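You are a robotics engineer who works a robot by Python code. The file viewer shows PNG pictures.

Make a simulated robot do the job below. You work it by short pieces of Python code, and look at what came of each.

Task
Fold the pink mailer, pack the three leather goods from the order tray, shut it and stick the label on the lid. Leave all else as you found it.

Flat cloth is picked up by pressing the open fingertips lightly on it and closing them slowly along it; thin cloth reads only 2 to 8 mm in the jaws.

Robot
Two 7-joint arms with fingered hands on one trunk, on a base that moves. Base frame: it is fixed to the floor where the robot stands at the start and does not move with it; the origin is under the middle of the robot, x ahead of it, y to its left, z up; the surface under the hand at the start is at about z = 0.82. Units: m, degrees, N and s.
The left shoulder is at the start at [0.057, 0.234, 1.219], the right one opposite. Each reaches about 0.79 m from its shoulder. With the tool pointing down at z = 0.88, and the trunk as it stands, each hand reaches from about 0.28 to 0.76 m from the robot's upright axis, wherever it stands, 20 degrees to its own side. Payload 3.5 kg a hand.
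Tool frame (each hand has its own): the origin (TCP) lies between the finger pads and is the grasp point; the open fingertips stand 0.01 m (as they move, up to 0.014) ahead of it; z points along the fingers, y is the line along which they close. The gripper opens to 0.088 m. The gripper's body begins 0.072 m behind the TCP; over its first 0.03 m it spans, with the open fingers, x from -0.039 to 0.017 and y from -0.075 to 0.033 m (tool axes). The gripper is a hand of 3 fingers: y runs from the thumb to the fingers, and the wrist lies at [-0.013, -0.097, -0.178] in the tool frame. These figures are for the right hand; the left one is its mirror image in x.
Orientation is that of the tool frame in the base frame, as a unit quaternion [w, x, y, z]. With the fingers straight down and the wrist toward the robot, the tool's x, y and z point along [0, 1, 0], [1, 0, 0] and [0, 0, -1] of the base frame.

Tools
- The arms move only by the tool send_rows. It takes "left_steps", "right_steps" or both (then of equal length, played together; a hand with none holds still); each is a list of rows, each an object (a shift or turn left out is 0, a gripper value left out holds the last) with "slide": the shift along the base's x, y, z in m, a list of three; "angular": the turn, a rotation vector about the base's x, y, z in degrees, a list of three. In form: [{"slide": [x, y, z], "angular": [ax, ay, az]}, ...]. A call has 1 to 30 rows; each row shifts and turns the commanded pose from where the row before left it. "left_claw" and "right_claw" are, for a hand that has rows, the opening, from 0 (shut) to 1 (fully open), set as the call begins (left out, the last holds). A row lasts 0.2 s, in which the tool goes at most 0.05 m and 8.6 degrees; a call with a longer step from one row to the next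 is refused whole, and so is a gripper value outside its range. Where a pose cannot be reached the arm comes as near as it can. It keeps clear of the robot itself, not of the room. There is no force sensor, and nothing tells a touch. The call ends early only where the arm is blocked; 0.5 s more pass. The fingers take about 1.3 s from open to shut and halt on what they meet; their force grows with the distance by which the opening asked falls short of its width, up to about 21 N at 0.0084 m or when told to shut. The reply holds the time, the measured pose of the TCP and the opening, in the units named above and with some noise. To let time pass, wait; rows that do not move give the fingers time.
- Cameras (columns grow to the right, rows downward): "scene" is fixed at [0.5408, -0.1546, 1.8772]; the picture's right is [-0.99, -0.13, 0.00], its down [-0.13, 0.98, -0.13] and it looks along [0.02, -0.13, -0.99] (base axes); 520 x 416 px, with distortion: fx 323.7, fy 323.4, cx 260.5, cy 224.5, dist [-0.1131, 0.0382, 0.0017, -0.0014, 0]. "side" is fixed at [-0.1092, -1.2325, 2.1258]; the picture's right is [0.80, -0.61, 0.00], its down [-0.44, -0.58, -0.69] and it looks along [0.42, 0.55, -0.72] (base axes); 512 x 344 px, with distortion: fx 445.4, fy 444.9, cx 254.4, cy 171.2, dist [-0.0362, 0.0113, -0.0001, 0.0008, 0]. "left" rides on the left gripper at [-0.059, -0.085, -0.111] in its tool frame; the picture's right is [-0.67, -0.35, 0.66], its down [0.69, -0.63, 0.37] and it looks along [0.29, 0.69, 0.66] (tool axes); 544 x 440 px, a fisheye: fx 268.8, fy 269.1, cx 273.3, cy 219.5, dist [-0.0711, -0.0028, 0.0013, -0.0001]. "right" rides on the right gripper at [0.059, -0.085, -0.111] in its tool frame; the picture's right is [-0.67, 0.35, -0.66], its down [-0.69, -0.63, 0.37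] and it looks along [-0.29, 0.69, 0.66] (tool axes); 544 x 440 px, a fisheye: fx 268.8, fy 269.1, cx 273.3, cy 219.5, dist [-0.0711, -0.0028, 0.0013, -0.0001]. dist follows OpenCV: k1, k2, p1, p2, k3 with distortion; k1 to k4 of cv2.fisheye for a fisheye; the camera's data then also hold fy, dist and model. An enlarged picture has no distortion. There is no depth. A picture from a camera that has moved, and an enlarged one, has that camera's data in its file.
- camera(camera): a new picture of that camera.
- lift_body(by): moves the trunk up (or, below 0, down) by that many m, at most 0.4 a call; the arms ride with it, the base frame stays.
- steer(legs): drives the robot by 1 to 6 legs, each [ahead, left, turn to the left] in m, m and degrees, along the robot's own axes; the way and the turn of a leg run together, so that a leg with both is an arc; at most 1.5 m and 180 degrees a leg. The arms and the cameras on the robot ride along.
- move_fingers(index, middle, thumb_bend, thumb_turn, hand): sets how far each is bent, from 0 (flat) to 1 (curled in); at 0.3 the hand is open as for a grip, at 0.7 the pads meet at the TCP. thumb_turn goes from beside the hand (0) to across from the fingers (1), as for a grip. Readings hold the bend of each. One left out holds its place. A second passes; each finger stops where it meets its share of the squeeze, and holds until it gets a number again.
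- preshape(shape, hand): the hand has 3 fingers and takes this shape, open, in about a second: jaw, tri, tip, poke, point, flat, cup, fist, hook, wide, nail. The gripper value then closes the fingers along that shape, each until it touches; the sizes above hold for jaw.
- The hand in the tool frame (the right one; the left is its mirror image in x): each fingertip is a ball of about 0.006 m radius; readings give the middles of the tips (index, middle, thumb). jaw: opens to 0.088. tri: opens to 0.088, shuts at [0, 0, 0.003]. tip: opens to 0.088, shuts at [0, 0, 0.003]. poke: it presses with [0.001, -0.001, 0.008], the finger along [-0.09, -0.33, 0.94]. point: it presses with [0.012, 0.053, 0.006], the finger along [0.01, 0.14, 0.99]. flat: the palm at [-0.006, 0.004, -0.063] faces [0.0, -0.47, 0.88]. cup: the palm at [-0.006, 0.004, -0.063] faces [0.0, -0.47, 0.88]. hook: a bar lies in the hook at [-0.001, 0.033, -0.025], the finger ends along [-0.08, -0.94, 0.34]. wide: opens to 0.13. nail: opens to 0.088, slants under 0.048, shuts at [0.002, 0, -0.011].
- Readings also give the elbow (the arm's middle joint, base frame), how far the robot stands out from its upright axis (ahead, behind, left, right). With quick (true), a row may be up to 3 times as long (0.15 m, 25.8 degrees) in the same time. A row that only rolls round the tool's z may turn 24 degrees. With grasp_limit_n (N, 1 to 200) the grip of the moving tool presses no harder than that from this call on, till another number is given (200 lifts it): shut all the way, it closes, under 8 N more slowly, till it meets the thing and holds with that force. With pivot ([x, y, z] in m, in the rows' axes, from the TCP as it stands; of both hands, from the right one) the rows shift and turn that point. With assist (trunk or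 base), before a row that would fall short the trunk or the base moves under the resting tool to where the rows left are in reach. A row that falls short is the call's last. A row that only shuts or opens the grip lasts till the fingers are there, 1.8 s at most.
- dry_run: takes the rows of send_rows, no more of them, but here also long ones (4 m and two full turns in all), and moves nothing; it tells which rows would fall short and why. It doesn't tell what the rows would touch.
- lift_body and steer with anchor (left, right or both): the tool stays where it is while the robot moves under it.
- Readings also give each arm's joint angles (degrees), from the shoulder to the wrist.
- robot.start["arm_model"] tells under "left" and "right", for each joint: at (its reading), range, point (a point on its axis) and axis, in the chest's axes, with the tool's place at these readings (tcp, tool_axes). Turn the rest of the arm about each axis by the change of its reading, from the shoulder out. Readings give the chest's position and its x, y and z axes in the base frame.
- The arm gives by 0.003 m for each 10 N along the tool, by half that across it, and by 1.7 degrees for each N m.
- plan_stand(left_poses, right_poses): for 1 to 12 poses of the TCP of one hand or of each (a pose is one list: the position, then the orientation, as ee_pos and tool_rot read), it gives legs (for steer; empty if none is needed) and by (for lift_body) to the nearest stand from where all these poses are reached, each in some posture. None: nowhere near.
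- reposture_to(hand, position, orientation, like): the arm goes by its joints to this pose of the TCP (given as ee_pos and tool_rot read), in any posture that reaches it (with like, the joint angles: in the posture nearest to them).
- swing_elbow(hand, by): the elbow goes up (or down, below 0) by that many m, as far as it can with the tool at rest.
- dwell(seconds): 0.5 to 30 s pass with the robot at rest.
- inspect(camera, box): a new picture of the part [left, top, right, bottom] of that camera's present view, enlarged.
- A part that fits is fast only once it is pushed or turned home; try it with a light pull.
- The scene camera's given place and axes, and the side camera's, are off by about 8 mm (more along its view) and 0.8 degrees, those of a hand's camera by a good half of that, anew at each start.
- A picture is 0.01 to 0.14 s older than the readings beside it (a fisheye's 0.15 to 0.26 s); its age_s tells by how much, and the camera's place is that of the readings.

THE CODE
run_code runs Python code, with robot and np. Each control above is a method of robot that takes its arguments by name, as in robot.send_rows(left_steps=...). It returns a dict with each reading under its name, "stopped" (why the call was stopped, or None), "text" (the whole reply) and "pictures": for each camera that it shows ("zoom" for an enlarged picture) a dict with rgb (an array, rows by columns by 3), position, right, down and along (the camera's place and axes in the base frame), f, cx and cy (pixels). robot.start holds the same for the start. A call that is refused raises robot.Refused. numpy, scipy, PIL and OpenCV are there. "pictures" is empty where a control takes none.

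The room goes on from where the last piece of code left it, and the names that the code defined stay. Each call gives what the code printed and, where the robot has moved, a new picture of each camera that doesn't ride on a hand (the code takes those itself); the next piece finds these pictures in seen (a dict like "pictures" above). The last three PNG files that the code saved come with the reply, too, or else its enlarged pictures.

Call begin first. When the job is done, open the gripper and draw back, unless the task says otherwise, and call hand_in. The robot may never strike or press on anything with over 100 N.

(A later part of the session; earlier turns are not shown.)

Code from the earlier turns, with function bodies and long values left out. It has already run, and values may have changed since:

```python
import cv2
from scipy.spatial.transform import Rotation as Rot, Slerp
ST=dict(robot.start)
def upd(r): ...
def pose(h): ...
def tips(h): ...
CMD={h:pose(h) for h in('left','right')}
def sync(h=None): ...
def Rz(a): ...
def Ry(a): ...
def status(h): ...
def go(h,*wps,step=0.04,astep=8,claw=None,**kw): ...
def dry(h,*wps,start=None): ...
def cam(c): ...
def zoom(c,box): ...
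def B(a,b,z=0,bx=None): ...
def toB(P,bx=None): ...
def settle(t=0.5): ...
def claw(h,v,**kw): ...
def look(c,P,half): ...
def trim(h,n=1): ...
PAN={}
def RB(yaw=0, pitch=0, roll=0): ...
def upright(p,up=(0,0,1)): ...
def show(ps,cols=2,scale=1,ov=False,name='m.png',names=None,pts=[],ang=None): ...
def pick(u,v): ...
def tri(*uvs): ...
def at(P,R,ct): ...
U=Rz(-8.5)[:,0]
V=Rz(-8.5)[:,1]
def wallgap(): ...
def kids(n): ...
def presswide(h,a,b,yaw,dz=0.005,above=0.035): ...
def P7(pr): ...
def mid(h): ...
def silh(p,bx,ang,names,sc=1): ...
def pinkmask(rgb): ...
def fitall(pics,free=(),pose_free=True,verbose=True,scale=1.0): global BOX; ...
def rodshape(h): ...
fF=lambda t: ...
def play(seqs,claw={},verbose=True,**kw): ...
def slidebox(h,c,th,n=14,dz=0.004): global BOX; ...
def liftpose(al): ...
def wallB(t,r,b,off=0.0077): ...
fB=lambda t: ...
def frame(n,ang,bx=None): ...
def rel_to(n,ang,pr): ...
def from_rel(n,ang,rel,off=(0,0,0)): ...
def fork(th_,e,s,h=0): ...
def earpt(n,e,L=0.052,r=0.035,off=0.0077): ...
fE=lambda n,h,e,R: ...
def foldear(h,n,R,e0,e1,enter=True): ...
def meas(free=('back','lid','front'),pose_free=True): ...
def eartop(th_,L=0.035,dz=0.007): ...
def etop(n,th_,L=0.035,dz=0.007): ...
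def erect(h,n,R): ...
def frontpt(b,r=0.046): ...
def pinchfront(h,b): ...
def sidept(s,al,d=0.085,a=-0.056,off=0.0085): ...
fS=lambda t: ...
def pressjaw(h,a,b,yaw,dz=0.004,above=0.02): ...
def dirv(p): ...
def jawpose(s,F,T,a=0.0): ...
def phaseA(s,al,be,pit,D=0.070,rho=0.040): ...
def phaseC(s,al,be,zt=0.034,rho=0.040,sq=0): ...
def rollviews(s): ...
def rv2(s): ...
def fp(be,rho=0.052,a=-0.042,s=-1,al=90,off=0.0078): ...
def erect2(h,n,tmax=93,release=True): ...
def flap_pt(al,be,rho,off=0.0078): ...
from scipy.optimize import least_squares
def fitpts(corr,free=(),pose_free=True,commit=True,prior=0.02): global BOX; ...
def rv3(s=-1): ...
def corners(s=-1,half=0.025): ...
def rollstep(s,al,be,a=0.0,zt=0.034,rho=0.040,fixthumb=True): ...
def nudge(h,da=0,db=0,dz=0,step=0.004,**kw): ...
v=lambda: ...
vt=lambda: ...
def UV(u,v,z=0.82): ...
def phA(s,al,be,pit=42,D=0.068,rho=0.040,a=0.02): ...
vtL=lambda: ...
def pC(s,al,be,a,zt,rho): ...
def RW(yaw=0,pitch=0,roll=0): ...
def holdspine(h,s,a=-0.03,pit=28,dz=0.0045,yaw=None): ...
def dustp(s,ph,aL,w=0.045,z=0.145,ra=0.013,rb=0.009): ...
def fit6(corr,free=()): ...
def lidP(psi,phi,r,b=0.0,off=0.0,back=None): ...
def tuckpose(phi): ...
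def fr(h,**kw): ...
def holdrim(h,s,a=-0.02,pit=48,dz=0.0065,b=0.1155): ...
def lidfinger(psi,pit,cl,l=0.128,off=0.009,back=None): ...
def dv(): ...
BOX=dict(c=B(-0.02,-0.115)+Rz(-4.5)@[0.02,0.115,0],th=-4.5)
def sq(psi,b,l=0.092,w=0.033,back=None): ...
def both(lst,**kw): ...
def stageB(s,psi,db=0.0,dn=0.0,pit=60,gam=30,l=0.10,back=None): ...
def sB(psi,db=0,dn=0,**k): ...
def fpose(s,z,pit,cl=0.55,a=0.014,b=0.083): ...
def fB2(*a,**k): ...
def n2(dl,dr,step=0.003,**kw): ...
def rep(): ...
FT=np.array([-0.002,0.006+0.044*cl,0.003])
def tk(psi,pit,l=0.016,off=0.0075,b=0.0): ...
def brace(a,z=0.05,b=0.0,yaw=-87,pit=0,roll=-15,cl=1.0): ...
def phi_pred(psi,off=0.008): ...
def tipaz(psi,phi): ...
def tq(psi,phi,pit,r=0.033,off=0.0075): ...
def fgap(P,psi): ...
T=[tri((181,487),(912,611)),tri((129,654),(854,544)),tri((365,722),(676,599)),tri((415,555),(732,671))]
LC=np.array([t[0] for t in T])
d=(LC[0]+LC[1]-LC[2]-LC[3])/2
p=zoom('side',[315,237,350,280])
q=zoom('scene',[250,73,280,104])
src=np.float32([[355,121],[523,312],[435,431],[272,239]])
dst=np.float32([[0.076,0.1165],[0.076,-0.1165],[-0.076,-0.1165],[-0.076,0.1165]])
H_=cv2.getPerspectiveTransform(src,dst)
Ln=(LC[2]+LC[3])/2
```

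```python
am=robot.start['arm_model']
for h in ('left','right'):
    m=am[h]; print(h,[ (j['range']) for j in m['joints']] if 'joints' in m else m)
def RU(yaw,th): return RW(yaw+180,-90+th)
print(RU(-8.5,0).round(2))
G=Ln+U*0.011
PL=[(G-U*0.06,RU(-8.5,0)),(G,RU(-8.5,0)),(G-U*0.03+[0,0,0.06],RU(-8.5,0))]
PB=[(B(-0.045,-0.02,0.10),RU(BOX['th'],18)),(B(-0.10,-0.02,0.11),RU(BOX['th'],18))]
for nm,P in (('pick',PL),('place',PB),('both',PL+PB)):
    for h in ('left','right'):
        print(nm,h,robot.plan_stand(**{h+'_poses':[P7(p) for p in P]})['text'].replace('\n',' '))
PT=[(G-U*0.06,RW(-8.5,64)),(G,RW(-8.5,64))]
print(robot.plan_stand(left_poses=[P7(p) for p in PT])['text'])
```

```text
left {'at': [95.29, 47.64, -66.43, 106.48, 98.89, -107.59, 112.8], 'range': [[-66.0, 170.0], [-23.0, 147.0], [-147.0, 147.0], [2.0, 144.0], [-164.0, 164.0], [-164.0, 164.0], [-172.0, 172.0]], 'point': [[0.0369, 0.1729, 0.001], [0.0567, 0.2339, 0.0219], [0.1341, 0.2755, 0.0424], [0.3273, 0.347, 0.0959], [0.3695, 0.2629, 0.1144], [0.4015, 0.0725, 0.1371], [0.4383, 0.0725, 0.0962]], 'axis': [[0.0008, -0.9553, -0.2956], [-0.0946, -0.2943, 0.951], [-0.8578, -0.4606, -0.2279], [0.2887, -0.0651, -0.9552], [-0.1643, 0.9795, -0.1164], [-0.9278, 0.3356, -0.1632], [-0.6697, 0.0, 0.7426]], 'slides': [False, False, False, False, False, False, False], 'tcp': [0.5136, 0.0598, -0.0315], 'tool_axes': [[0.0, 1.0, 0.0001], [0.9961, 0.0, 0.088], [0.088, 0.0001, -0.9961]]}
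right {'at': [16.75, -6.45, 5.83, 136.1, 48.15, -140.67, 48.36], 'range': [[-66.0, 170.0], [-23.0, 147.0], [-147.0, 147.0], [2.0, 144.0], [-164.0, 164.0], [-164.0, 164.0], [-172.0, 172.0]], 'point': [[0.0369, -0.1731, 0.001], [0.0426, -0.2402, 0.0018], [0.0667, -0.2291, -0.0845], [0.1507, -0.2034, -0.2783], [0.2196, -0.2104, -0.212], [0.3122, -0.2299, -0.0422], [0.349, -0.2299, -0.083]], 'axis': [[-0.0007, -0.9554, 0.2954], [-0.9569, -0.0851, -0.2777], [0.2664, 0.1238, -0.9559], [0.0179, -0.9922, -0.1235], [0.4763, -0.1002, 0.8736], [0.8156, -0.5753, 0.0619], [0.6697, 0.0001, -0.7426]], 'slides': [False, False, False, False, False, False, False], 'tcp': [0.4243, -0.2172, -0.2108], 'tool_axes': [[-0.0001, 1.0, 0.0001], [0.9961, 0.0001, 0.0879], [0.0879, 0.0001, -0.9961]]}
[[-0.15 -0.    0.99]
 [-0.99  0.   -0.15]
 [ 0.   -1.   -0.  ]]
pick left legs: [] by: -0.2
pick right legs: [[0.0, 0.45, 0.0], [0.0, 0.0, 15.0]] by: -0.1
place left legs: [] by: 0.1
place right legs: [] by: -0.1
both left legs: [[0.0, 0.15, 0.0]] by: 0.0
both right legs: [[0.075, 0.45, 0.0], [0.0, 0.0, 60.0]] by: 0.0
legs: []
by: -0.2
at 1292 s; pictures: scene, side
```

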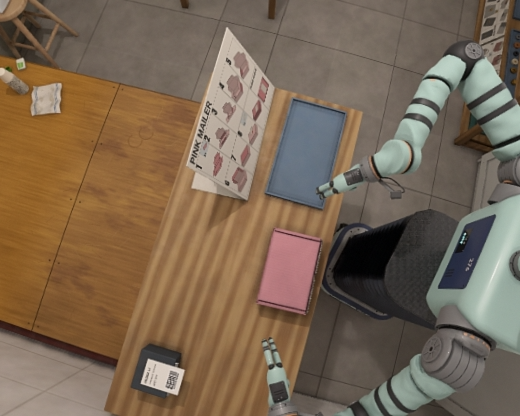

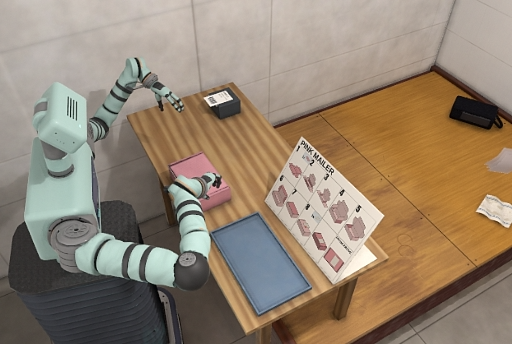

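```python
def FK(h,q,cp=None,cR=None):
    m=am[h]; cp=np.array(ST['chest position']) if cp is None else cp; cR=np.array(ST['chest axes']).T if cR is None else cR
    R=np.eye(3); t=np.zeros(3); pts=[]
    for i in range(7):
        p=np.array(m['point'][i]); pts.append(R@p+t); Ri=Rot.from_rotvec(np.array(m['axis'][i])*np.radians(q[i]-m['at'][i])).as_matrix()
        t=t+R@(p-Ri@p); R=R@Ri
    return cp+cR@(R@np.array(m['tcp'])+t), cR@R@np.array(m['tool_axes']).T, cp+np.array(pts)@cR.T
p_,R_,pts_=FK('left',ST['left_joint angles']); print(p_-pose('left')[0],np.degrees(Rot.from_matrix(R_@pose('left')[1].T).as_rotvec()),pts_[3],ST['left_elbow'])
def IKs(h,P,cp=None,cR=None,n=40,q0=None,seed=0):
    rg=np.array(am[h]['range']); rs=np.random.RandomState(seed); out=[]
    for k in range(n):
        x0=np.clip(q0,rg[:,0]+4,rg[:,1]-4) if q0 is not None else rs.uniform(rg[:,0]+5,rg[:,1]-5)
        def f(q):
            p,R,_=FK(h,q,cp,cR); return np.r_[(p-P[0])*1000,np.degrees(Rot.from_matrix(R@P[1].T).as_rotvec())*3,(q-x0)*0.002]
        s=least_squares(f,x0,bounds=(rg[:,0]+3,rg[:,1]-3),max_nfev=60)
        if np.linalg.norm(s.fun[:6])<1.5: out.append(s.x)
        if q0 is not None: break
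    return out
cpT=UV(0.03,-0.11,1.17); cRT=Rz(-10+22.2)@np.array(ST['chest axes']).T
for nm,P in (('pick',PL[1]),('place',PB[0])):
    S=IKs('left',P,cpT,cRT,n=14)
    print(nm)
    for q in sorted(S,key=lambda q:q[6]):
        e=FK('left',q,cpT,cRT)[2][3]; print(q.round(0),'elbow uvz',np.round([e@U,e@V,e[2]],3))
print(ST['left_joint angles'])
```

```text
[-0.00053731  0.00111046  0.00362473] [-0.08056074 -0.21257826 -0.14511569] [0.20864992 0.20662275 0.99935731] [0.2089, 0.2052, 0.9961]
pick
[  29.   28.   11.   79.   45.  -62. -169.] elbow uvz [0.231 0.256 0.937]
[  29.   47.  -14.   79.   50.  -49. -150.] elbow uvz [0.226 0.326 0.989]
[  50.   69.  -62.   80.   41.  -29. -114.] elbow uvz [0.257 0.368 1.101]
[ 56.  -5.  73.  80. 158.  77. -79.] elbow uvz [0.314 0.082 0.975]
[ 51.  -3.  65.  80. 161.  77. -74.] elbow uvz [0.303 0.095 0.961]
[  88.   66. -126.   80.   -6.  -21.  -35.] elbow uvz [0.318 0.327 1.201]
[  28.   39.   -4.   79. -161.   55.   -7.] elbow uvz [0.225 0.3   0.964]
[  28.   39.   -4.   79. -161.   55.   -7.] elbow uvz [0.225 0.3   0.964]
[  35.   59.  -33.   79. -152.   40.   23.] elbow uvz [0.235 0.355 1.037]
[  40.   63.  -44.   79. -151.   35.   34.] elbow uvz [0.242 0.364 1.063]
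[  61.   71.  -82.   80. -160.   24.   72.] elbow uvz [0.273 0.365 1.135]
[ 97.  10. 144.  79. -11. -61.  85.] elbow uvz [0.395 0.089 1.16 ]
[ 55.  -4.  71.  80.  22. -77. 145.] elbow uvz [0.312 0.085 0.971]
place
[ 163.  -20. -137.  120. -137.   21. -169.] elbow uvz [ 0.177 -0.136  1.338]
[ 163.  -20. -137.  120. -137.   21. -169.] elbow uvz [ 0.177 -0.136  1.338]
[   8.  -20.  -43.  120.    7. -130. -106.] elbow uvz [0.095 0.005 0.891]
[   8.  -20.  -43.  120.    7. -130. -106.] elbow uvz [0.095 0.005 0.891]
[   9.  -19.  -43.  120.    9. -131. -104.] elbow uvz [0.1   0.009 0.89 ]
[  20.   -9.  -47.  120.   32. -147.  -79.] elbow uvz [0.156 0.053 0.884]
[  23.   -5.  -48.  121.   41. -153.  -69.] elbow uvz [0.176 0.067 0.887]
[  29.   -1.  -51.  121.   56. -161.  -54.] elbow uvz [0.207 0.086 0.895]
[  8. -20. -43. 120.  93. 130. -20.] elbow uvz [0.095 0.005 0.891]
[ 25.  -4. -49. 121.  93. 155. -18.] elbow uvz [0.185 0.072 0.889]
[ 101.   21. -102.  122. -161.  104.  102.] elbow uvz [0.395 0.088 1.203]
[ 131.    7. -123.  121. -136.   66.  137.] elbow uvz [ 0.334 -0.013  1.321]
[6.9, 49.5, 45.9, 109.5, 136.4, -118.4, 4.5]
at 1292 s; pictures: none, as the robot has not moved
```

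```python
Pm=(UV(0.56,0.08,1.06),RU(-20,0))
S=IKs('left',Pm,n=1,q0=np.array([40,50,-35,90,48,-45,-130.]))
q1=S[0]; print(q1.round(0))
q0=np.array(ST['left_joint angles'])
for s in np.linspace(0,1,9):
    p,R,pts=FK('left',q0+(q1-q0)*s); f=lambda e:np.round([e@U,e@V,e[2]],2); print(f(p),'elb',f(pts[3]),'wr',f(pts[6]))
print('right',pose('right')[0]@U,pose('right')[0]@V)
for st in [(-0.08,-0.30,-8.5),(-0.05,-0.28,0),(-0.08,-0.25,-15)]:
    cp=UV(st[0],st[1],1.2); cR=Rz(st[2]+22.2)@np.array(ST['chest axes']).T; print(st)
    for qq in ([40,50,-35,90,48,-45,-130.],[20,20,-20,100,48,-75,-130.]):
        for q in IKs('left',PB[0],cp,cR,q0=np.array(qq)):
            e=FK('left',q,cp,cR)[2][3]; print(q.round(0),np.round([e@U,e@V,e[2]],3))
```

```text
[  -1.   74.   11.  127.   67.  -70. -120.]
[0.45 0.12 1.06] elb [0.18 0.24 1.  ] wr [0.41 0.22 1.17]
[0.47 0.13 1.05] elb [0.18 0.24 1.01] wr [0.41 0.2  1.17]
[0.49 0.13 1.05] elb [0.17 0.25 1.02] wr [0.42 0.18 1.17]
[0.51 0.13 1.05] elb [0.17 0.26 1.04] wr [0.43 0.17 1.16]
[0.53 0.13 1.05] elb [0.17 0.27 1.05] wr [0.43 0.15 1.16]
[0.54 0.13 1.05] elb [0.17 0.27 1.06] wr [0.43 0.14 1.15]
[0.55 0.12 1.05] elb [0.17 0.28 1.07] wr [0.43 0.12 1.14]
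[0.56 0.1  1.06] elb [0.17 0.28 1.09] wr [0.43 0.11 1.13]
[0.56 0.08 1.06] elb [0.17 0.29 1.1 ] wr [0.43 0.09 1.12]
right 0.4165227858884944 -0.31762282480276427
(-0.08, -0.3, -8.5)
[  36.   43.  -42.  121.   57. -109.  -83.] [0.132 0.108 1.009]
[  21.   15.  -19.  120.   43. -119. -109.] [0.068 0.    0.92 ]
(-0.05, -0.28, 0)
[  39.   30.  -47.  118.   55. -114.  -85.] [0.128 0.098 0.984]
[  23.    7.  -27.  117.   39. -120. -111.] [ 0.067 -0.006  0.916]
(-0.08, -0.25, -15)
[  33.   39.  -41.  123.   57. -119.  -73.] [0.168 0.122 0.993]
[  18.   10.  -18.  122.   38. -124. -105.] [0.083 0.011 0.911]
at 1292 s; pictures: none, as the robot has not moved
```

```python
p7=P7(Pm)
r=robot.reposture_to(hand='left',position=p7[:3],orientation=p7[3:],like=[float(x) for x in q1]); upd(r); sync(); status('left'); print(ST['left_elbow'],wallgap())
x,y,hd=ST['robot x, y, heading']; tgt=UV(0.02,-0.13,0); d=Rz(-hd)@(tgt-np.array([x,y,0])); print(d)
print('pred elbow v', (tgt+Rz(-14-hd)@(np.array(ST['left_elbow'])-[x,y,0]))@V)
show([cam('left'),cam('right')])
```

```text
left pos [ 0.5655 -0.0033  1.0604] err mm [0. 0. 0.] deg [0. 0. 0.] w 0.0825 bend [0.3, 0.3, 0.33, 0.97] q [-3.1, 77.3, 11.2, 127.4, 65.7, -67.0, -118.3]
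[0.2106, 0.2636, 1.1156] 0.188
[0.00772303 0.08790626 0.        ]
pred elbow v 0.395579807729109
at 1295 s; pictures: scene, side, m.png
```

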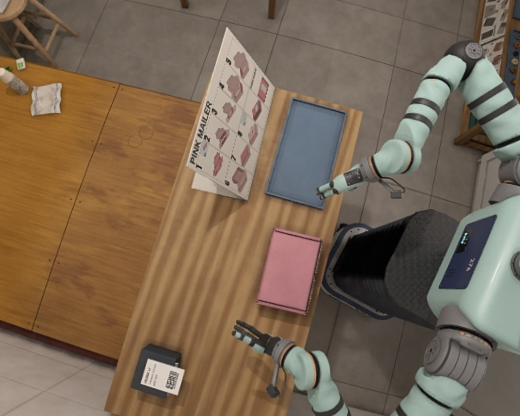

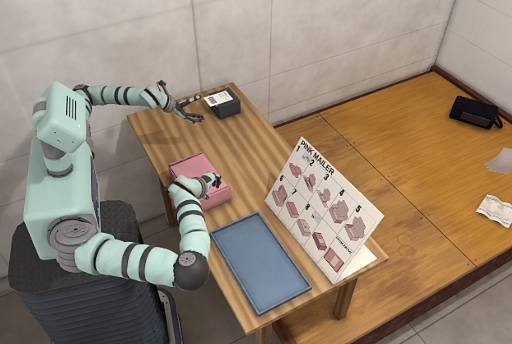

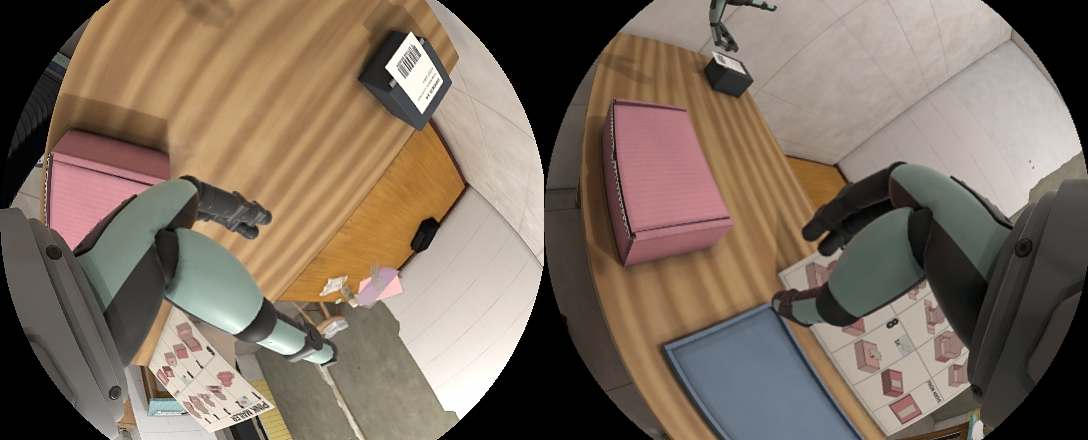

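```python
r=robot.swing_elbow(hand='left',by=-0.06); upd(r); print(ST['left_elbow'],wallgap(),ST['left_joint angles'])
r=robot.steer(legs=[[0.015,0.088,7.0]]); upd(r); sync(); print(r['stopped'],ST['robot x, y, heading'],ST['left_elbow'],wallgap())
print(pose('left')[0]@U,pose('left')[0]@V)
print(dry('left',(G-U*0.07+[0,0,0.05],RU(-8.5,0)),(G-U*0.07,None),(G,None)))
```

```text
[0.2115, 0.2427, 1.0553] 0.209 [1.5, 64.8, 15.4, 127.9, 69.7, -79.7, -124.3]
None [-0.0017, -0.1309, -15.4] [0.1971, 0.3483, 1.055] 0.106
0.551555604730057 0.23207424435051194
every row is in reach
left fingertips at the last pose, as now bent (base frame): [[0.728, 0.202, 0.845], [0.726, 0.187, 0.844], [0.726, 0.198, 0.944]]
at 1297 s; pictures: scene, side
```

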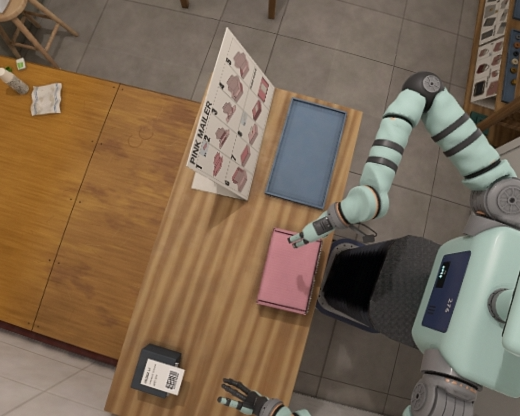

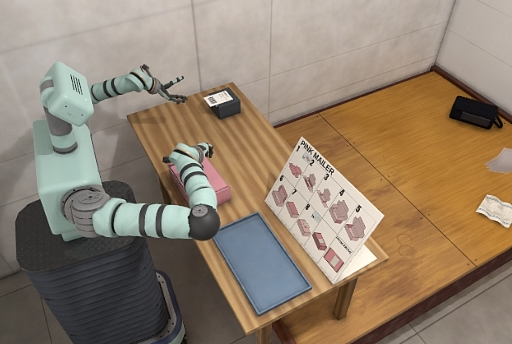

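```python
claw('left',0.3,verbose=False)
RL=RU(-8.5,0); p0=CMD['left'][0].copy(); p1=G-U*0.08+[0,0,0.04]
for s in (0.33,0.66,1.0):
    go('left',(p0+(p1-p0)*s,RU(-13+4.5*s,0)),step=0.025,verbose=False); print(ST['left_elbow'],round(wallgap(),3),ST['left_joint angles'])
    if wallgap()<0.06: break
else:
    go('left',(G-U*0.05,RL),step=0.012,verbose=False); trim('left'); settle(0.5); status('left'); print(ST['left_elbow'],wallgap(),ST['left_fingertips'])
ps=[look('scene',G,0.08),look('side',G,0.08),cam('left'),look('left',G,0.07)]
show(ps,ov=True,names=[],pts=list(tips('left'))+list(LC))
```

```text
[0.1913, 0.3378, 1.0298] 0.118 [1.2, 59.9, 12.1, 121.0, 62.9, -73.5, -131.3]
[0.1871, 0.3268, 1.0154] 0.129 [1.8, 56.7, 9.1, 112.4, 57.9, -65.0, -138.4]
[0.1934, 0.3151, 1.0004] 0.14 [3.9, 53.6, 6.3, 102.9, 54.3, -57.7, -144.9]
left pos [0.6754 0.2054 0.8946] err mm [-1.3 -0.9  0.1] deg [-0.1  0.1  0.4] w 0.026 bend [0.58, 0.58, 0.58, 1.0] q [10.2, 49.3, 1.1, 91.4, 50.7, -50.9, -151.4]
[0.2177, 0.2889, 0.9852] 0.162 [[-0.0052, 0.0184, 0.003], [0.009, 0.0196, 0.0029], [-0.0002, -0.0197, 0.0032]]
at 1305 s; pictures: scene, side, m.png
```

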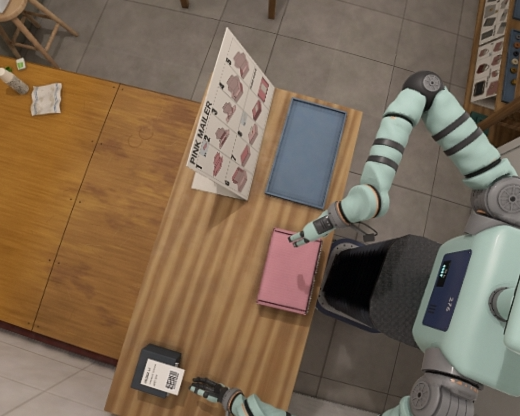

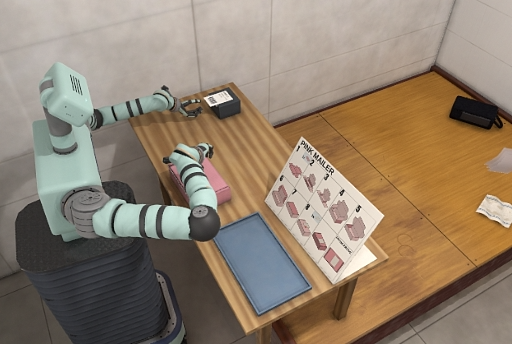

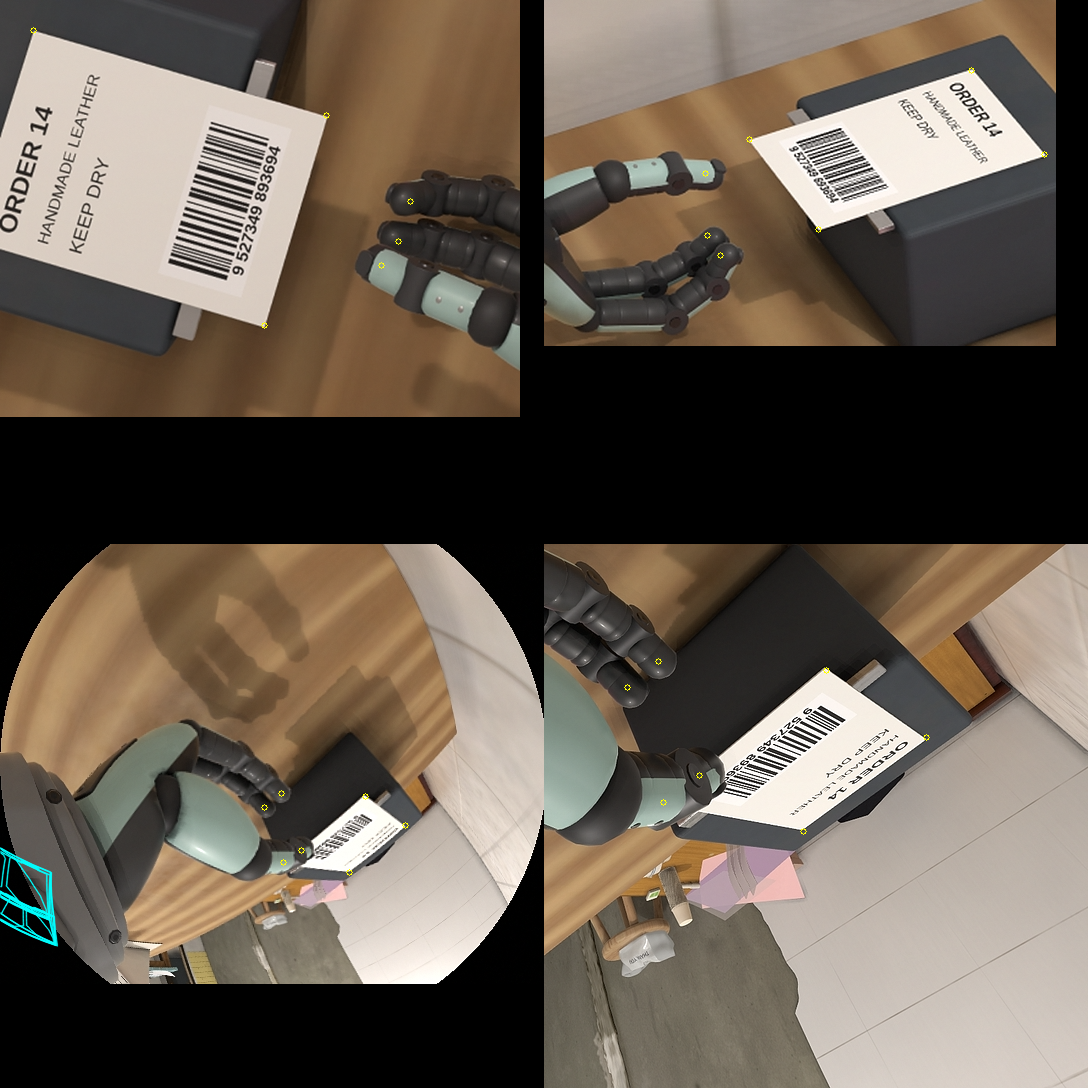

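```python
Gp=Ln+U*0.009+V*0.002
go('left',(Gp,RL),step=0.005,verbose=False); settle(0.5); trim('left'); settle(0.5); status('left')
ps=[look('scene',G,0.06),look('side',G,0.06),cam('left'),look('left',G,0.05)]
show(ps,ov=True,names=['none'],pts=list(tips('left'))+list(LC))
```

```text
left pos [0.7245 0.2005 0.8952] err mm [ 0.  -0.7  0.7] deg [ 0.2 -0.2 -0.3] w 0.026 bend [0.58, 0.58, 0.58, 1.0] q [20.3, 48.8, -2.7, 79.2, 53.2, -48.2, -157.7]
Traceback (most recent call last):
  File "code239", line 5, in <module>
    show(ps,ov=True,names=['none'],pts=list(tips('left'))+list(LC))
    ~~~~^^^^^^^^^^^^^^^^^^^^^^^^^^^^^^^^^^^^^^^^^^^^^^^^^^^^^^^^^^^
  File "code20", line 10, in show
    ims=[overlay(p,ang=ang,names=names,pts=pts) if ov else p['rgb'] for p in ps]
         ~~~~~~~^^^^^^^^^^^^^^^^^^^^^^^^^^^^^^^
  File "code15", line 34, in overlay
    P=W(n,PAN[n]['poly'],ang,bx); P=np.concatenate([np.linspace(P[i],P[(i+1)%len(P)],6) for i in range(len(P))])
          ~~~^^^
KeyError: 'none'
at 1309 s; pictures: scene, side, 2759_zoom.png, 2761_zoom.png, 2764_zoom.png
```

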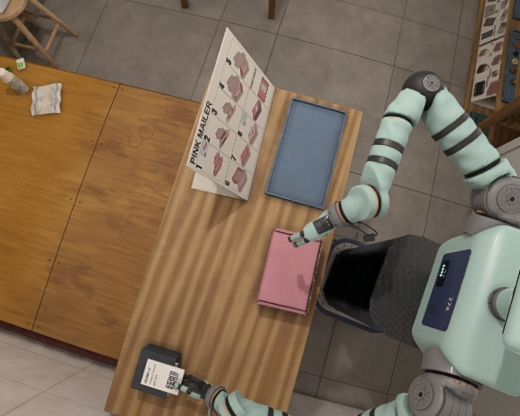

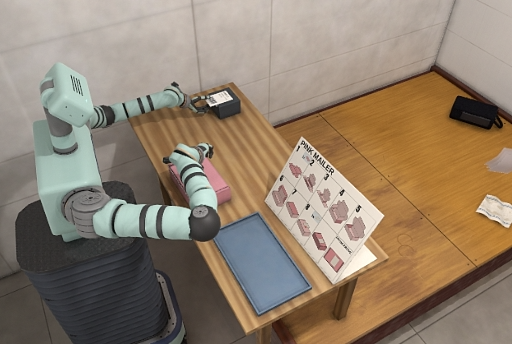

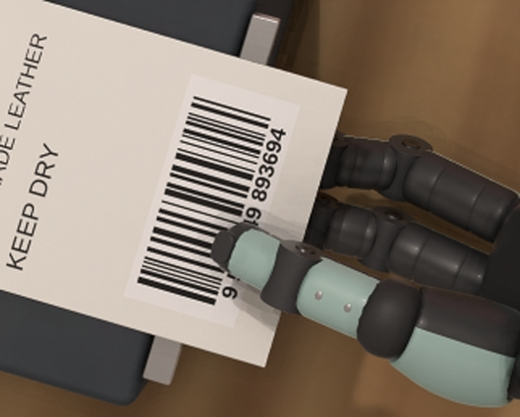

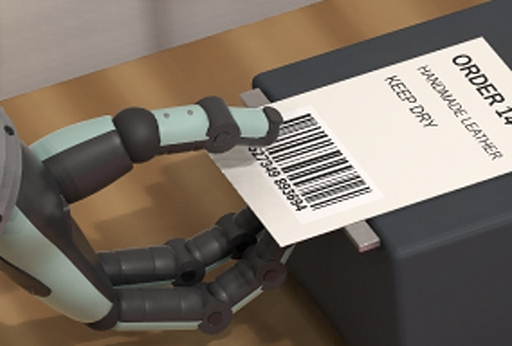

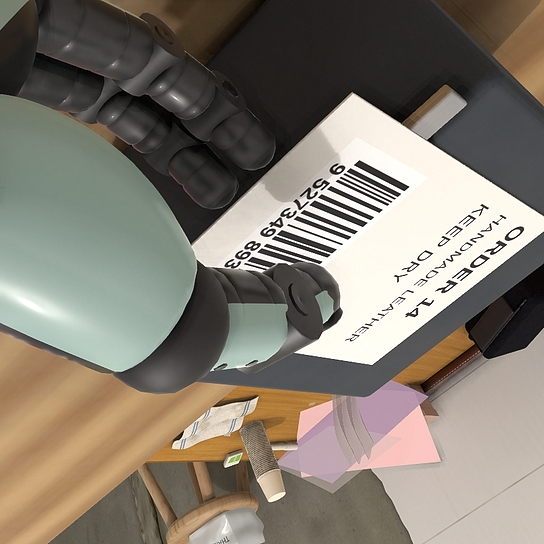

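```python
claw('left',0.1,verbose=False); settle(0.5); print(ST['left_gripper_width'],ST['left_fingertips'])
claw('left',0.0,verbose=False,grasp_limit_n=7); settle(0.8); status('left'); print(ST['left_fingertips'])
ps=[look('scene',G+U*0.04,0.08),look('side',G+U*0.04,0.08),cam('left'),look('left',G,0.05)]
show(ps,ov=True,names=['base'] if 'base' in PAN else ['lid'],pts=list(LC))
```

```text
0.0083 [[-0.0049, 0.0098, 0.0038], [0.0094, 0.0108, 0.0031], [-0.0005, -0.0123, 0.0036]]
left pos [0.7248 0.2005 0.895 ] err mm [ 0.3 -0.7  0.5] deg [ 0.1 -0.1 -0. ] w 0.0001 bend [0.7, 0.71, 0.7, 1.0] q [20.3, 48.8, -2.7, 79.2, 53.2, -48.2, -157.7]
[[-0.0047, 0.0038, 0.0031], [0.0097, 0.0043, 0.0022], [0.0009, -0.0053, 0.0016]]
at 1313 s; pictures: scene, side, m.png
```

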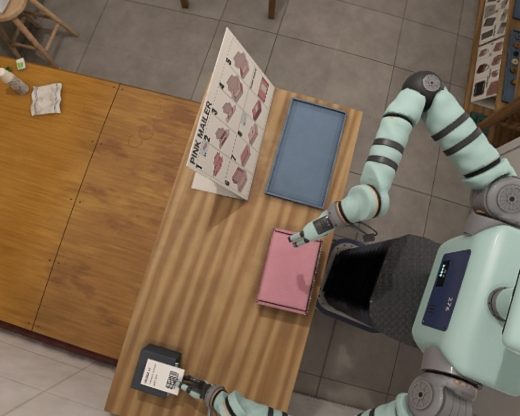

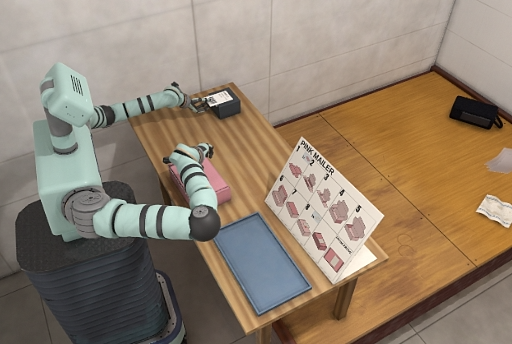

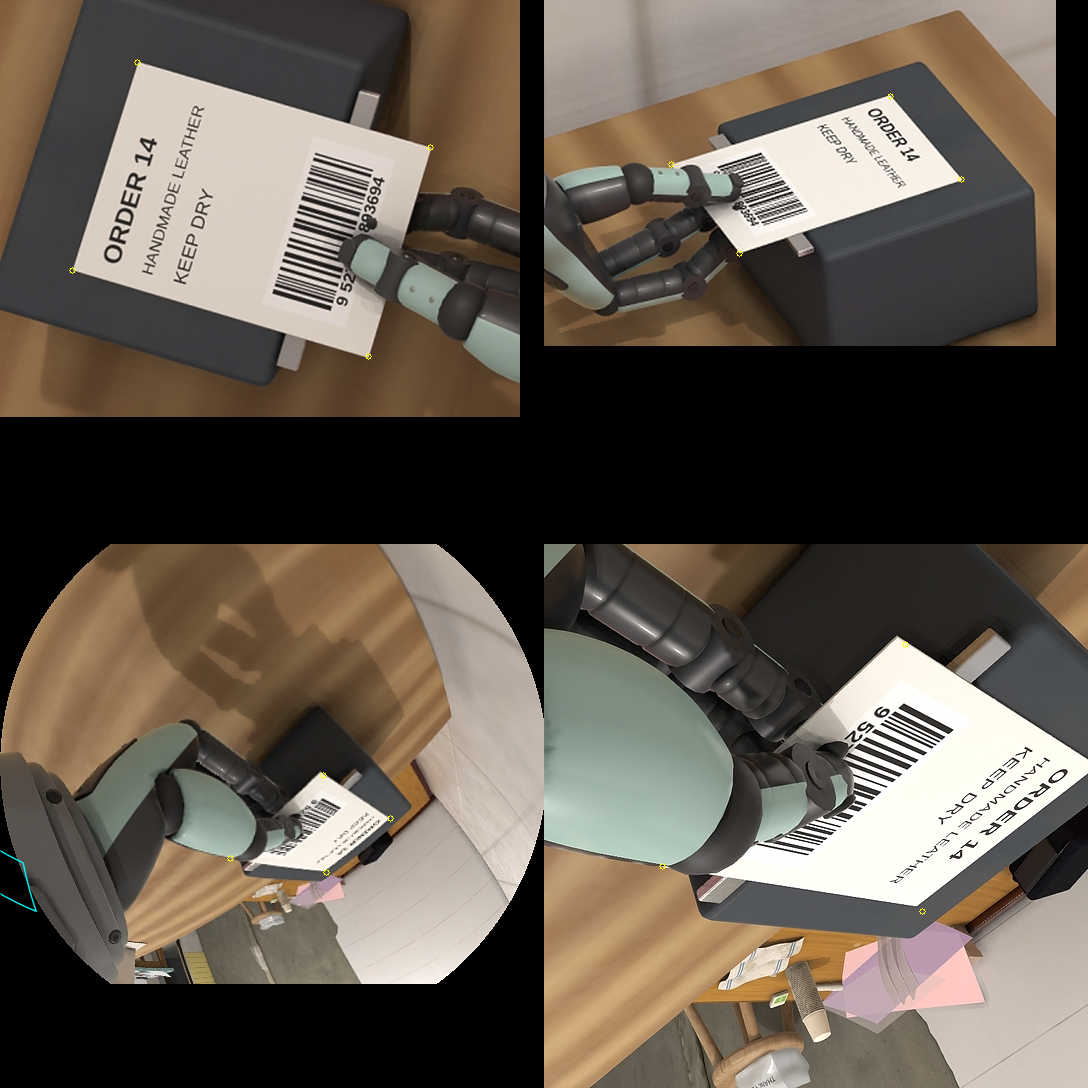

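```python
go('left',(CMD['left'][0]-U*0.015+[0,0,0.004],None),step=0.002,verbose=False); settle(0.5); status('left'); print(ST['left_fingertips'])
ps=[look('scene',G+U*0.04,0.08),look('side',G+U*0.04,0.08),cam('left'),look('left',G,0.05)]
show(ps,ov=True,names=['lid'],pts=list(LC))
```

```text
left pos [0.7083 0.205  0.8996] err mm [-1.4  1.6  1.1] deg [-0.  -0.1 -0.2] w 0.0001 bend [0.7, 0.71, 0.7, 1.0] q [16.8, 49.9, -1.5, 83.9, 53.1, -49.4, -155.3]
[[-0.005, 0.0031, 0.0032], [0.0084, 0.0051, 0.0018], [0.0009, -0.0053, 0.0016]]
at 1315 s; pictures: scene, side, m.png
```

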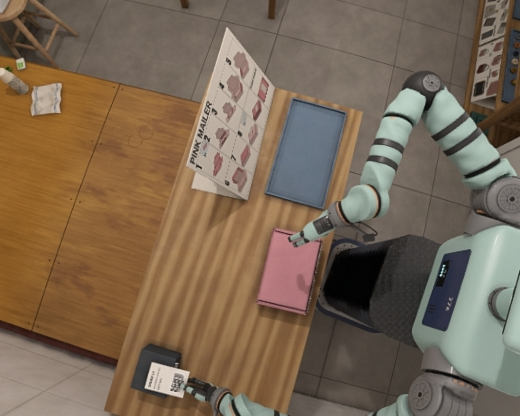

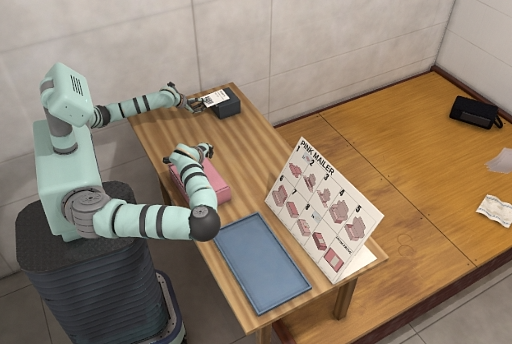

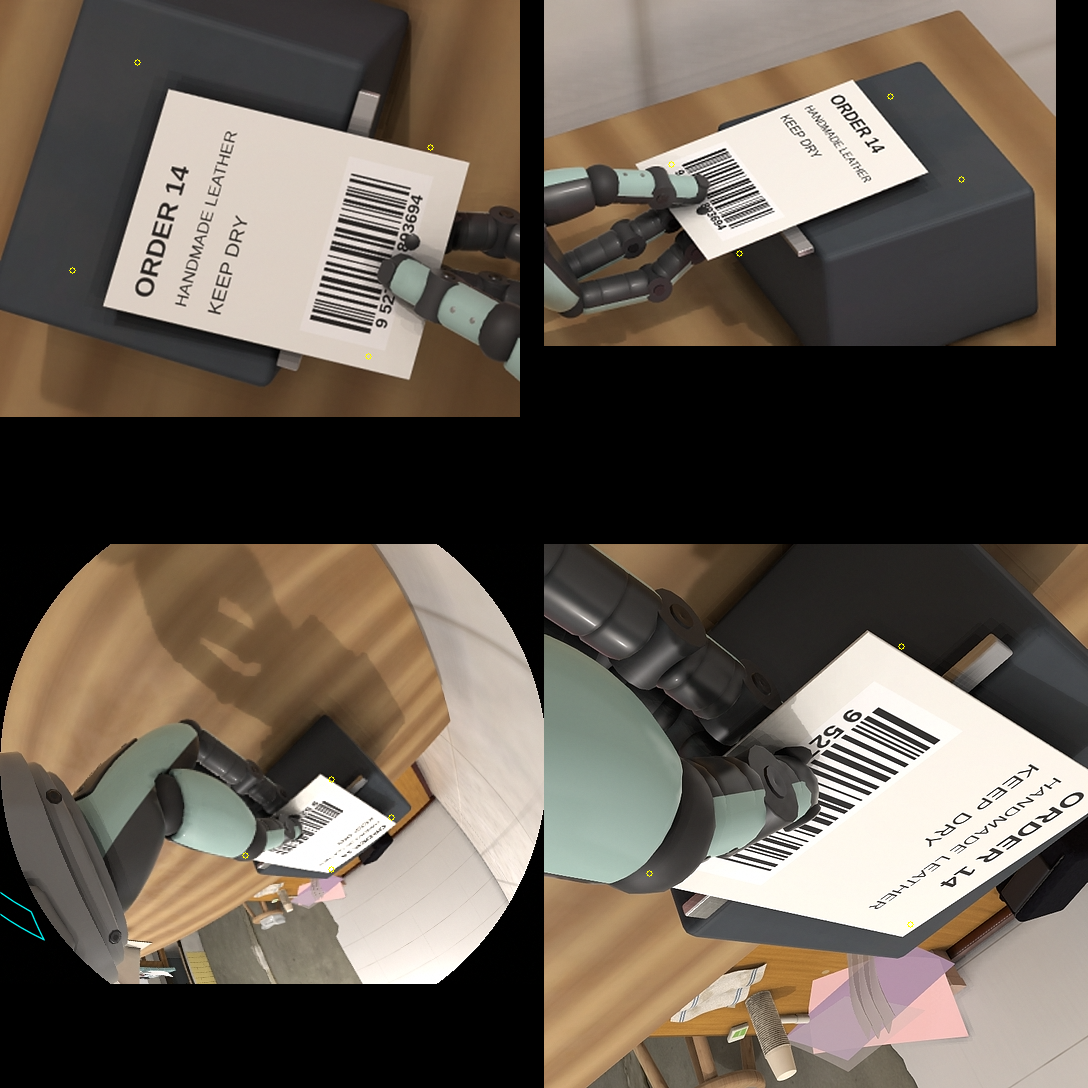

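```python
go('left',(CMD['left'][0]-U*0.03+[0,0,0.03],None),step=0.006,verbose=False)
go('left',(UV(0.57,0.22,1.0),None),step=0.012,verbose=False); settle(0.5); status('left'); print(wallgap(),ST['left_elbow'])
c=pose('left')[0]+U*0.045
ps=[look('scene',c,0.08),look('side',c,0.08)]
show(ps)
```

```text
left pos [0.5922 0.1345 1.0024] err mm [-4.1  1.2  2.4] deg [0.  0.1 0. ] w 0.0001 bend [0.7, 0.71, 0.7, 1.0] q [5.3, 53.4, 6.3, 124.7, 54.7, -81.3, -122.9]
0.142 [0.1993, 0.3117, 0.9996]
at 1320 s; pictures: scene, side, m.png
```

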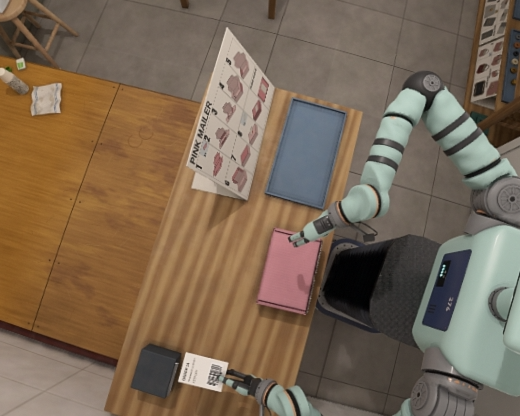

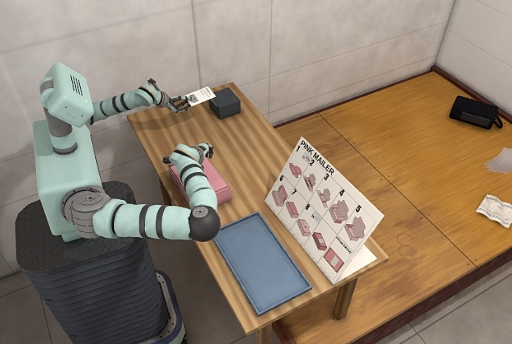

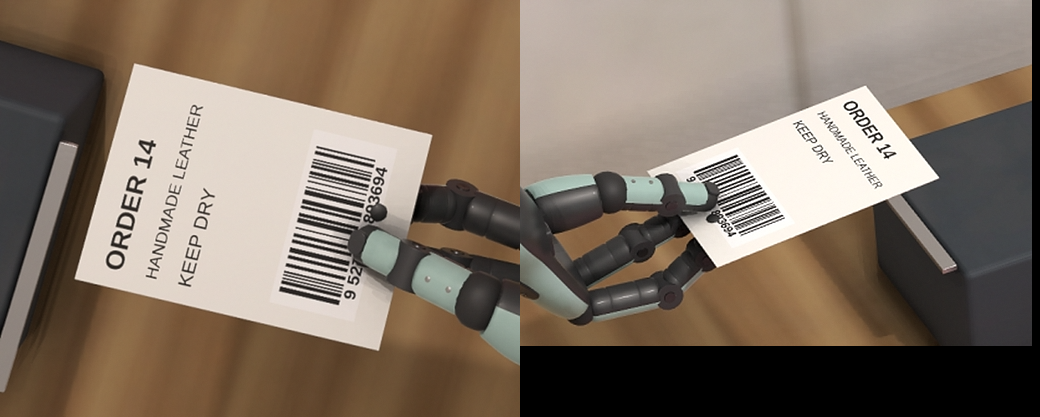

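```python
T=[tri((134,64),(938,178)),tri((75,280),(865,85)),tri((379,350),(647,168)),tri((432,135),(716,267))]
L2=np.array([t[0] for t in T]); print([round(t[1],4) for t in T])
p_,R_=pose('left'); LT=(L2-p_)@R_; print(LT.round(4))
def labframe(Q):
    ex=(Q[0]+Q[1]-Q[2]-Q[3]); ex/=np.linalg.norm(ex); ey=(Q[1]+Q[2]-Q[0]-Q[3]); ey-=ex*(ey@ex); ey/=np.linalg.norm(ey)
    return Q.mean(0),np.column_stack([ex,ey,np.cross(ex,ey)])
cL,RLt=labframe(LT); print(cL,RLt.round(3))
def labpose(tilt,dz=0.0,a=0.057,b=-0.02,z=0.069):
    # far edge centre at (a,b,z+dz), label tilted far end down
    Rw=Rz(BOX['th'])@Ry(tilt); R=Rw@RLt.T
    return at(B(a,b,z+dz),R,cL+RLt[:,0]*0.057)
print((Rz(0)@Ry(10))@[1,0,0])
for t in (10,15,20):
    P=labpose(t); print(t,toB(P[0]).round(4),'tool z',P[1][:,2].round(3),np.degrees(np.arcsin(-P[1][2,2])))
print(ST['robot x, y, heading'],ST['chest position'])
for st in [(-0.08,-0.30,-8.5),(-0.10,-0.26,0),(-0.10,-0.30,5)]:
    cp=UV(st[0],st[1],1.2); cR=Rz(st[2]+15.4)@np.array(ST['chest axes']).T; print(st)
    for q in IKs('left',labpose(15),cp,cR,q0=np.array([36,43,-42,121,57,-109,-83.])):
        pts=FK('left',q,cp,cR)[2]; e=pts[3]; print('L',q.round(0),np.round([e@U,e@V,e[2]],3))
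    for q in IKs('right',at(B(0.04,-0.02,0.08),RB(60,30),FT),cp,cR,q0=np.array(ST['right_joint angles'])):
        e=FK('right',q,cp,cR)[2][3]; print('R',q.round(0),np.round([e@U,e@V,e[2]],3))
```

```text
[np.float64(0.0001), np.float64(0.0002), np.float64(0.0002), np.float64(0.0001)]
[[ 0.0357 -0.0013  0.1075]
 [-0.0396 -0.0075  0.1053]
 [-0.036  -0.0015 -0.0079]
 [ 0.0383  0.0066 -0.0059]]
[-0.00040539 -0.00093797  0.04973   ] [[-0.027 -0.995  0.097]
 [-0.061 -0.095 -0.994]
 [ 0.998 -0.032 -0.059]]
[ 0.98480775  0.         -0.17364818]
10 [-0.0477 -0.0189  0.0895] tool z [ 0.963 -0.14  -0.231] 13.349722581001561
15 [-0.0455 -0.0189  0.0986] tool z [ 0.939 -0.137 -0.315] 18.346867019095388
20 [-0.0426 -0.0189  0.1074] tool z [ 0.908 -0.133 -0.396] 23.34384085857109
[-0.0019, -0.1312, -15.4] [0.0035, -0.1339, 1.1806]
(-0.08, -0.3, -8.5)
L [  34.   44.  -40.  121.   57. -102.  -85.] [0.121 0.118 1.009]
R [ 80.  13. -92.  56.  33.   2.  51.] [ 0.263 -0.503  1.115]
(-0.1, -0.26, 0)
L [ 49.  31. -51. 107.  56. -99. -86.] [0.116 0.117 1.018]
R [ 72.  31. -83.  70.  31.  -2.  48.] [ 0.275 -0.515  1.107]
(-0.1, -0.3, 5)
L [ 49.  31. -50. 104.  57. -94. -95.] [0.085 0.093 1.02 ]
R [ 68.  32. -77.  71.  29.  -8.  51.] [ 0.29  -0.53   1.092]
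at 1320 s; pictures: none, as the robot has not moved
```

```python
x,y,hd=ST['robot x, y, heading']; tgt=UV(-0.09,-0.29,0); d=Rz(-hd)@(tgt-np.array([x,y,0])); print(d)
r=robot.steer(legs=[[float(d[0]),float(d[1]),0],[0,0,11.0]]); upd(r); sync(); print(r['stopped'],ST['robot x, y, heading'],ST['left_elbow'],wallgap())
for h in ('left','right'): print(h,toB(pose(h)[0]).round(3))
print(dry('left',labpose(8,0.08),labpose(15,0.02),labpose(15,0)))
ps=meas(free=('lid','front','back'),pose_free=True)
show([look('scene',B(0,0,0.07),0.14),look('side',B(0,0,0.04),0.13),cam('left'),cam('right')],ov=True,names=['lid','front','spineL','spineR'])
```

```text
[-0.08751766 -0.17171807  0.        ]
None [-0.1286, -0.2718, -4.6] [-0.016, 0.2027, 0.9999] 0.282
left [-0.065  0.258  0.181]
right [-0.114 -0.158  0.22 ]
every row is in reach
left fingertips at the last pose, as now bent (base frame): [[0.396, -0.172, 0.915], [0.392, -0.186, 0.915], [0.396, -0.176, 0.924]]
box [ 0.4384 -0.1612] -6.4 {'lid': np.float64(94.5), 'front': np.float64(87.8), 'back': np.float64(91.6)}
at 1323 s; pictures: scene, side, m.png
```

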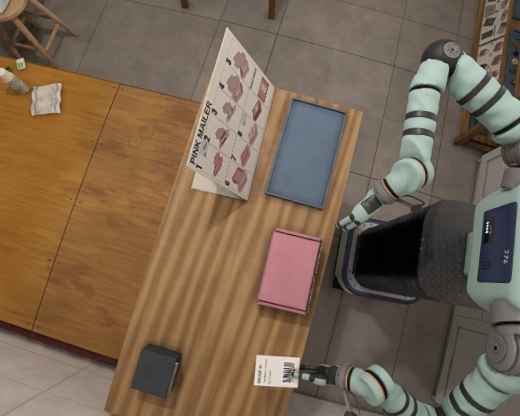

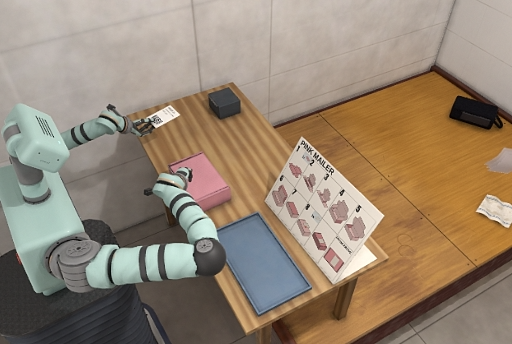

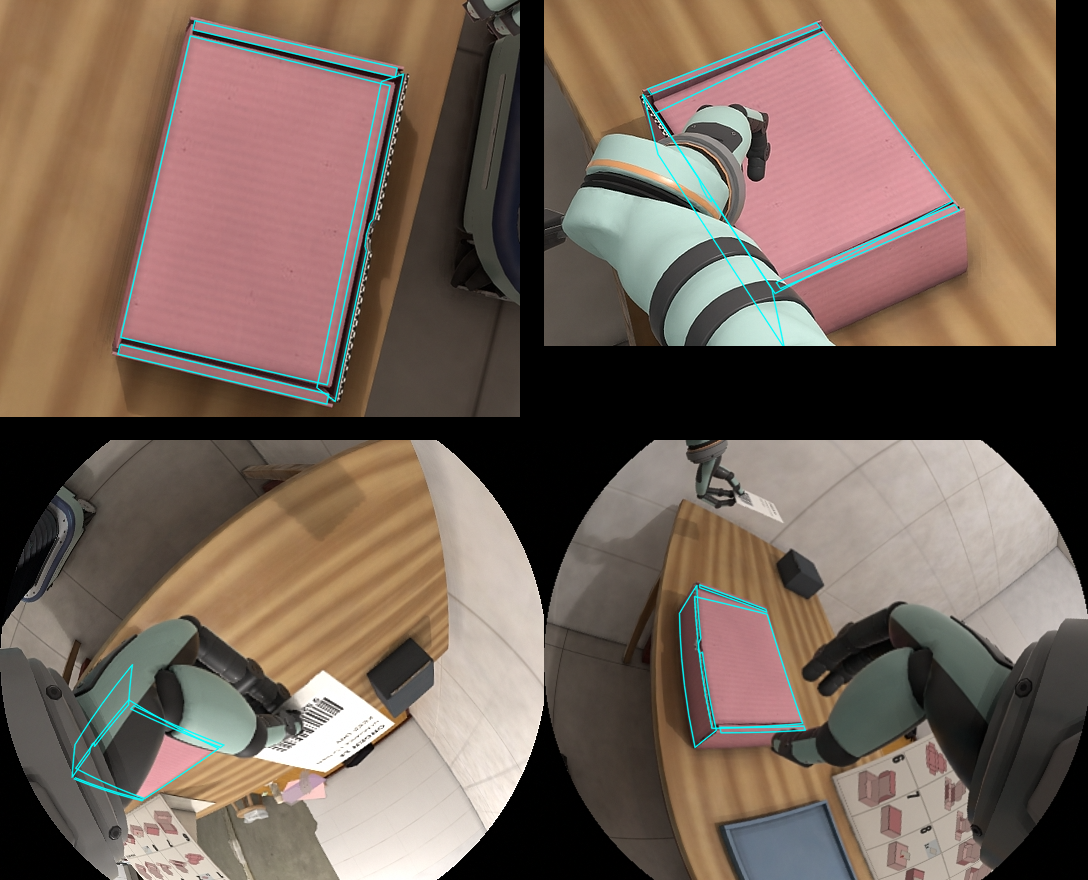

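```python
go('right',(np.array([0.40,-0.45,1.0]),RB(60,25)),verbose=False); print(ST['right_elbow'],ST['right_joint angles'])
go('left',labpose(8,0.09),step=0.015,astep=3,verbose=False); print(ST['left_elbow'],ST['left_joint angles'])
go('left',labpose(15,0.025),step=0.008,astep=2,verbose=False); trim('left'); settle(0.5); status('left'); print(ST['left_elbow'])
ps=[look('scene',B(0,0,0.09),0.13),look('side',B(0,0,0.07),0.13),cam('left'),cam('right')]
p_,R_=pose('left'); show(ps,ov=True,names=['spineL','spineR'],pts=list(p_+LT@R_.T))
```

```text
[0.0868, -0.756, 1.1853] [72.6, 70.7, -73.4, 102.7, 123.7, -21.4, -28.9]
[0.1295, 0.0569, 0.9611] [37.4, 28.7, -27.5, 126.3, 62.8, -124.5, -86.9]
left pos [ 0.3915 -0.1741  0.9433] err mm [ 0.5  0.8 -0.3] deg [0.2 0.1 0.2] w 0.0001 bend [0.7, 0.71, 0.7, 1.0] q [35.1, 28.1, -29.1, 120.5, 62.8, -120.9, -89.2]
[0.1195, 0.0594, 0.9537]
at 1333 s; pictures: scene, side, m.png
```

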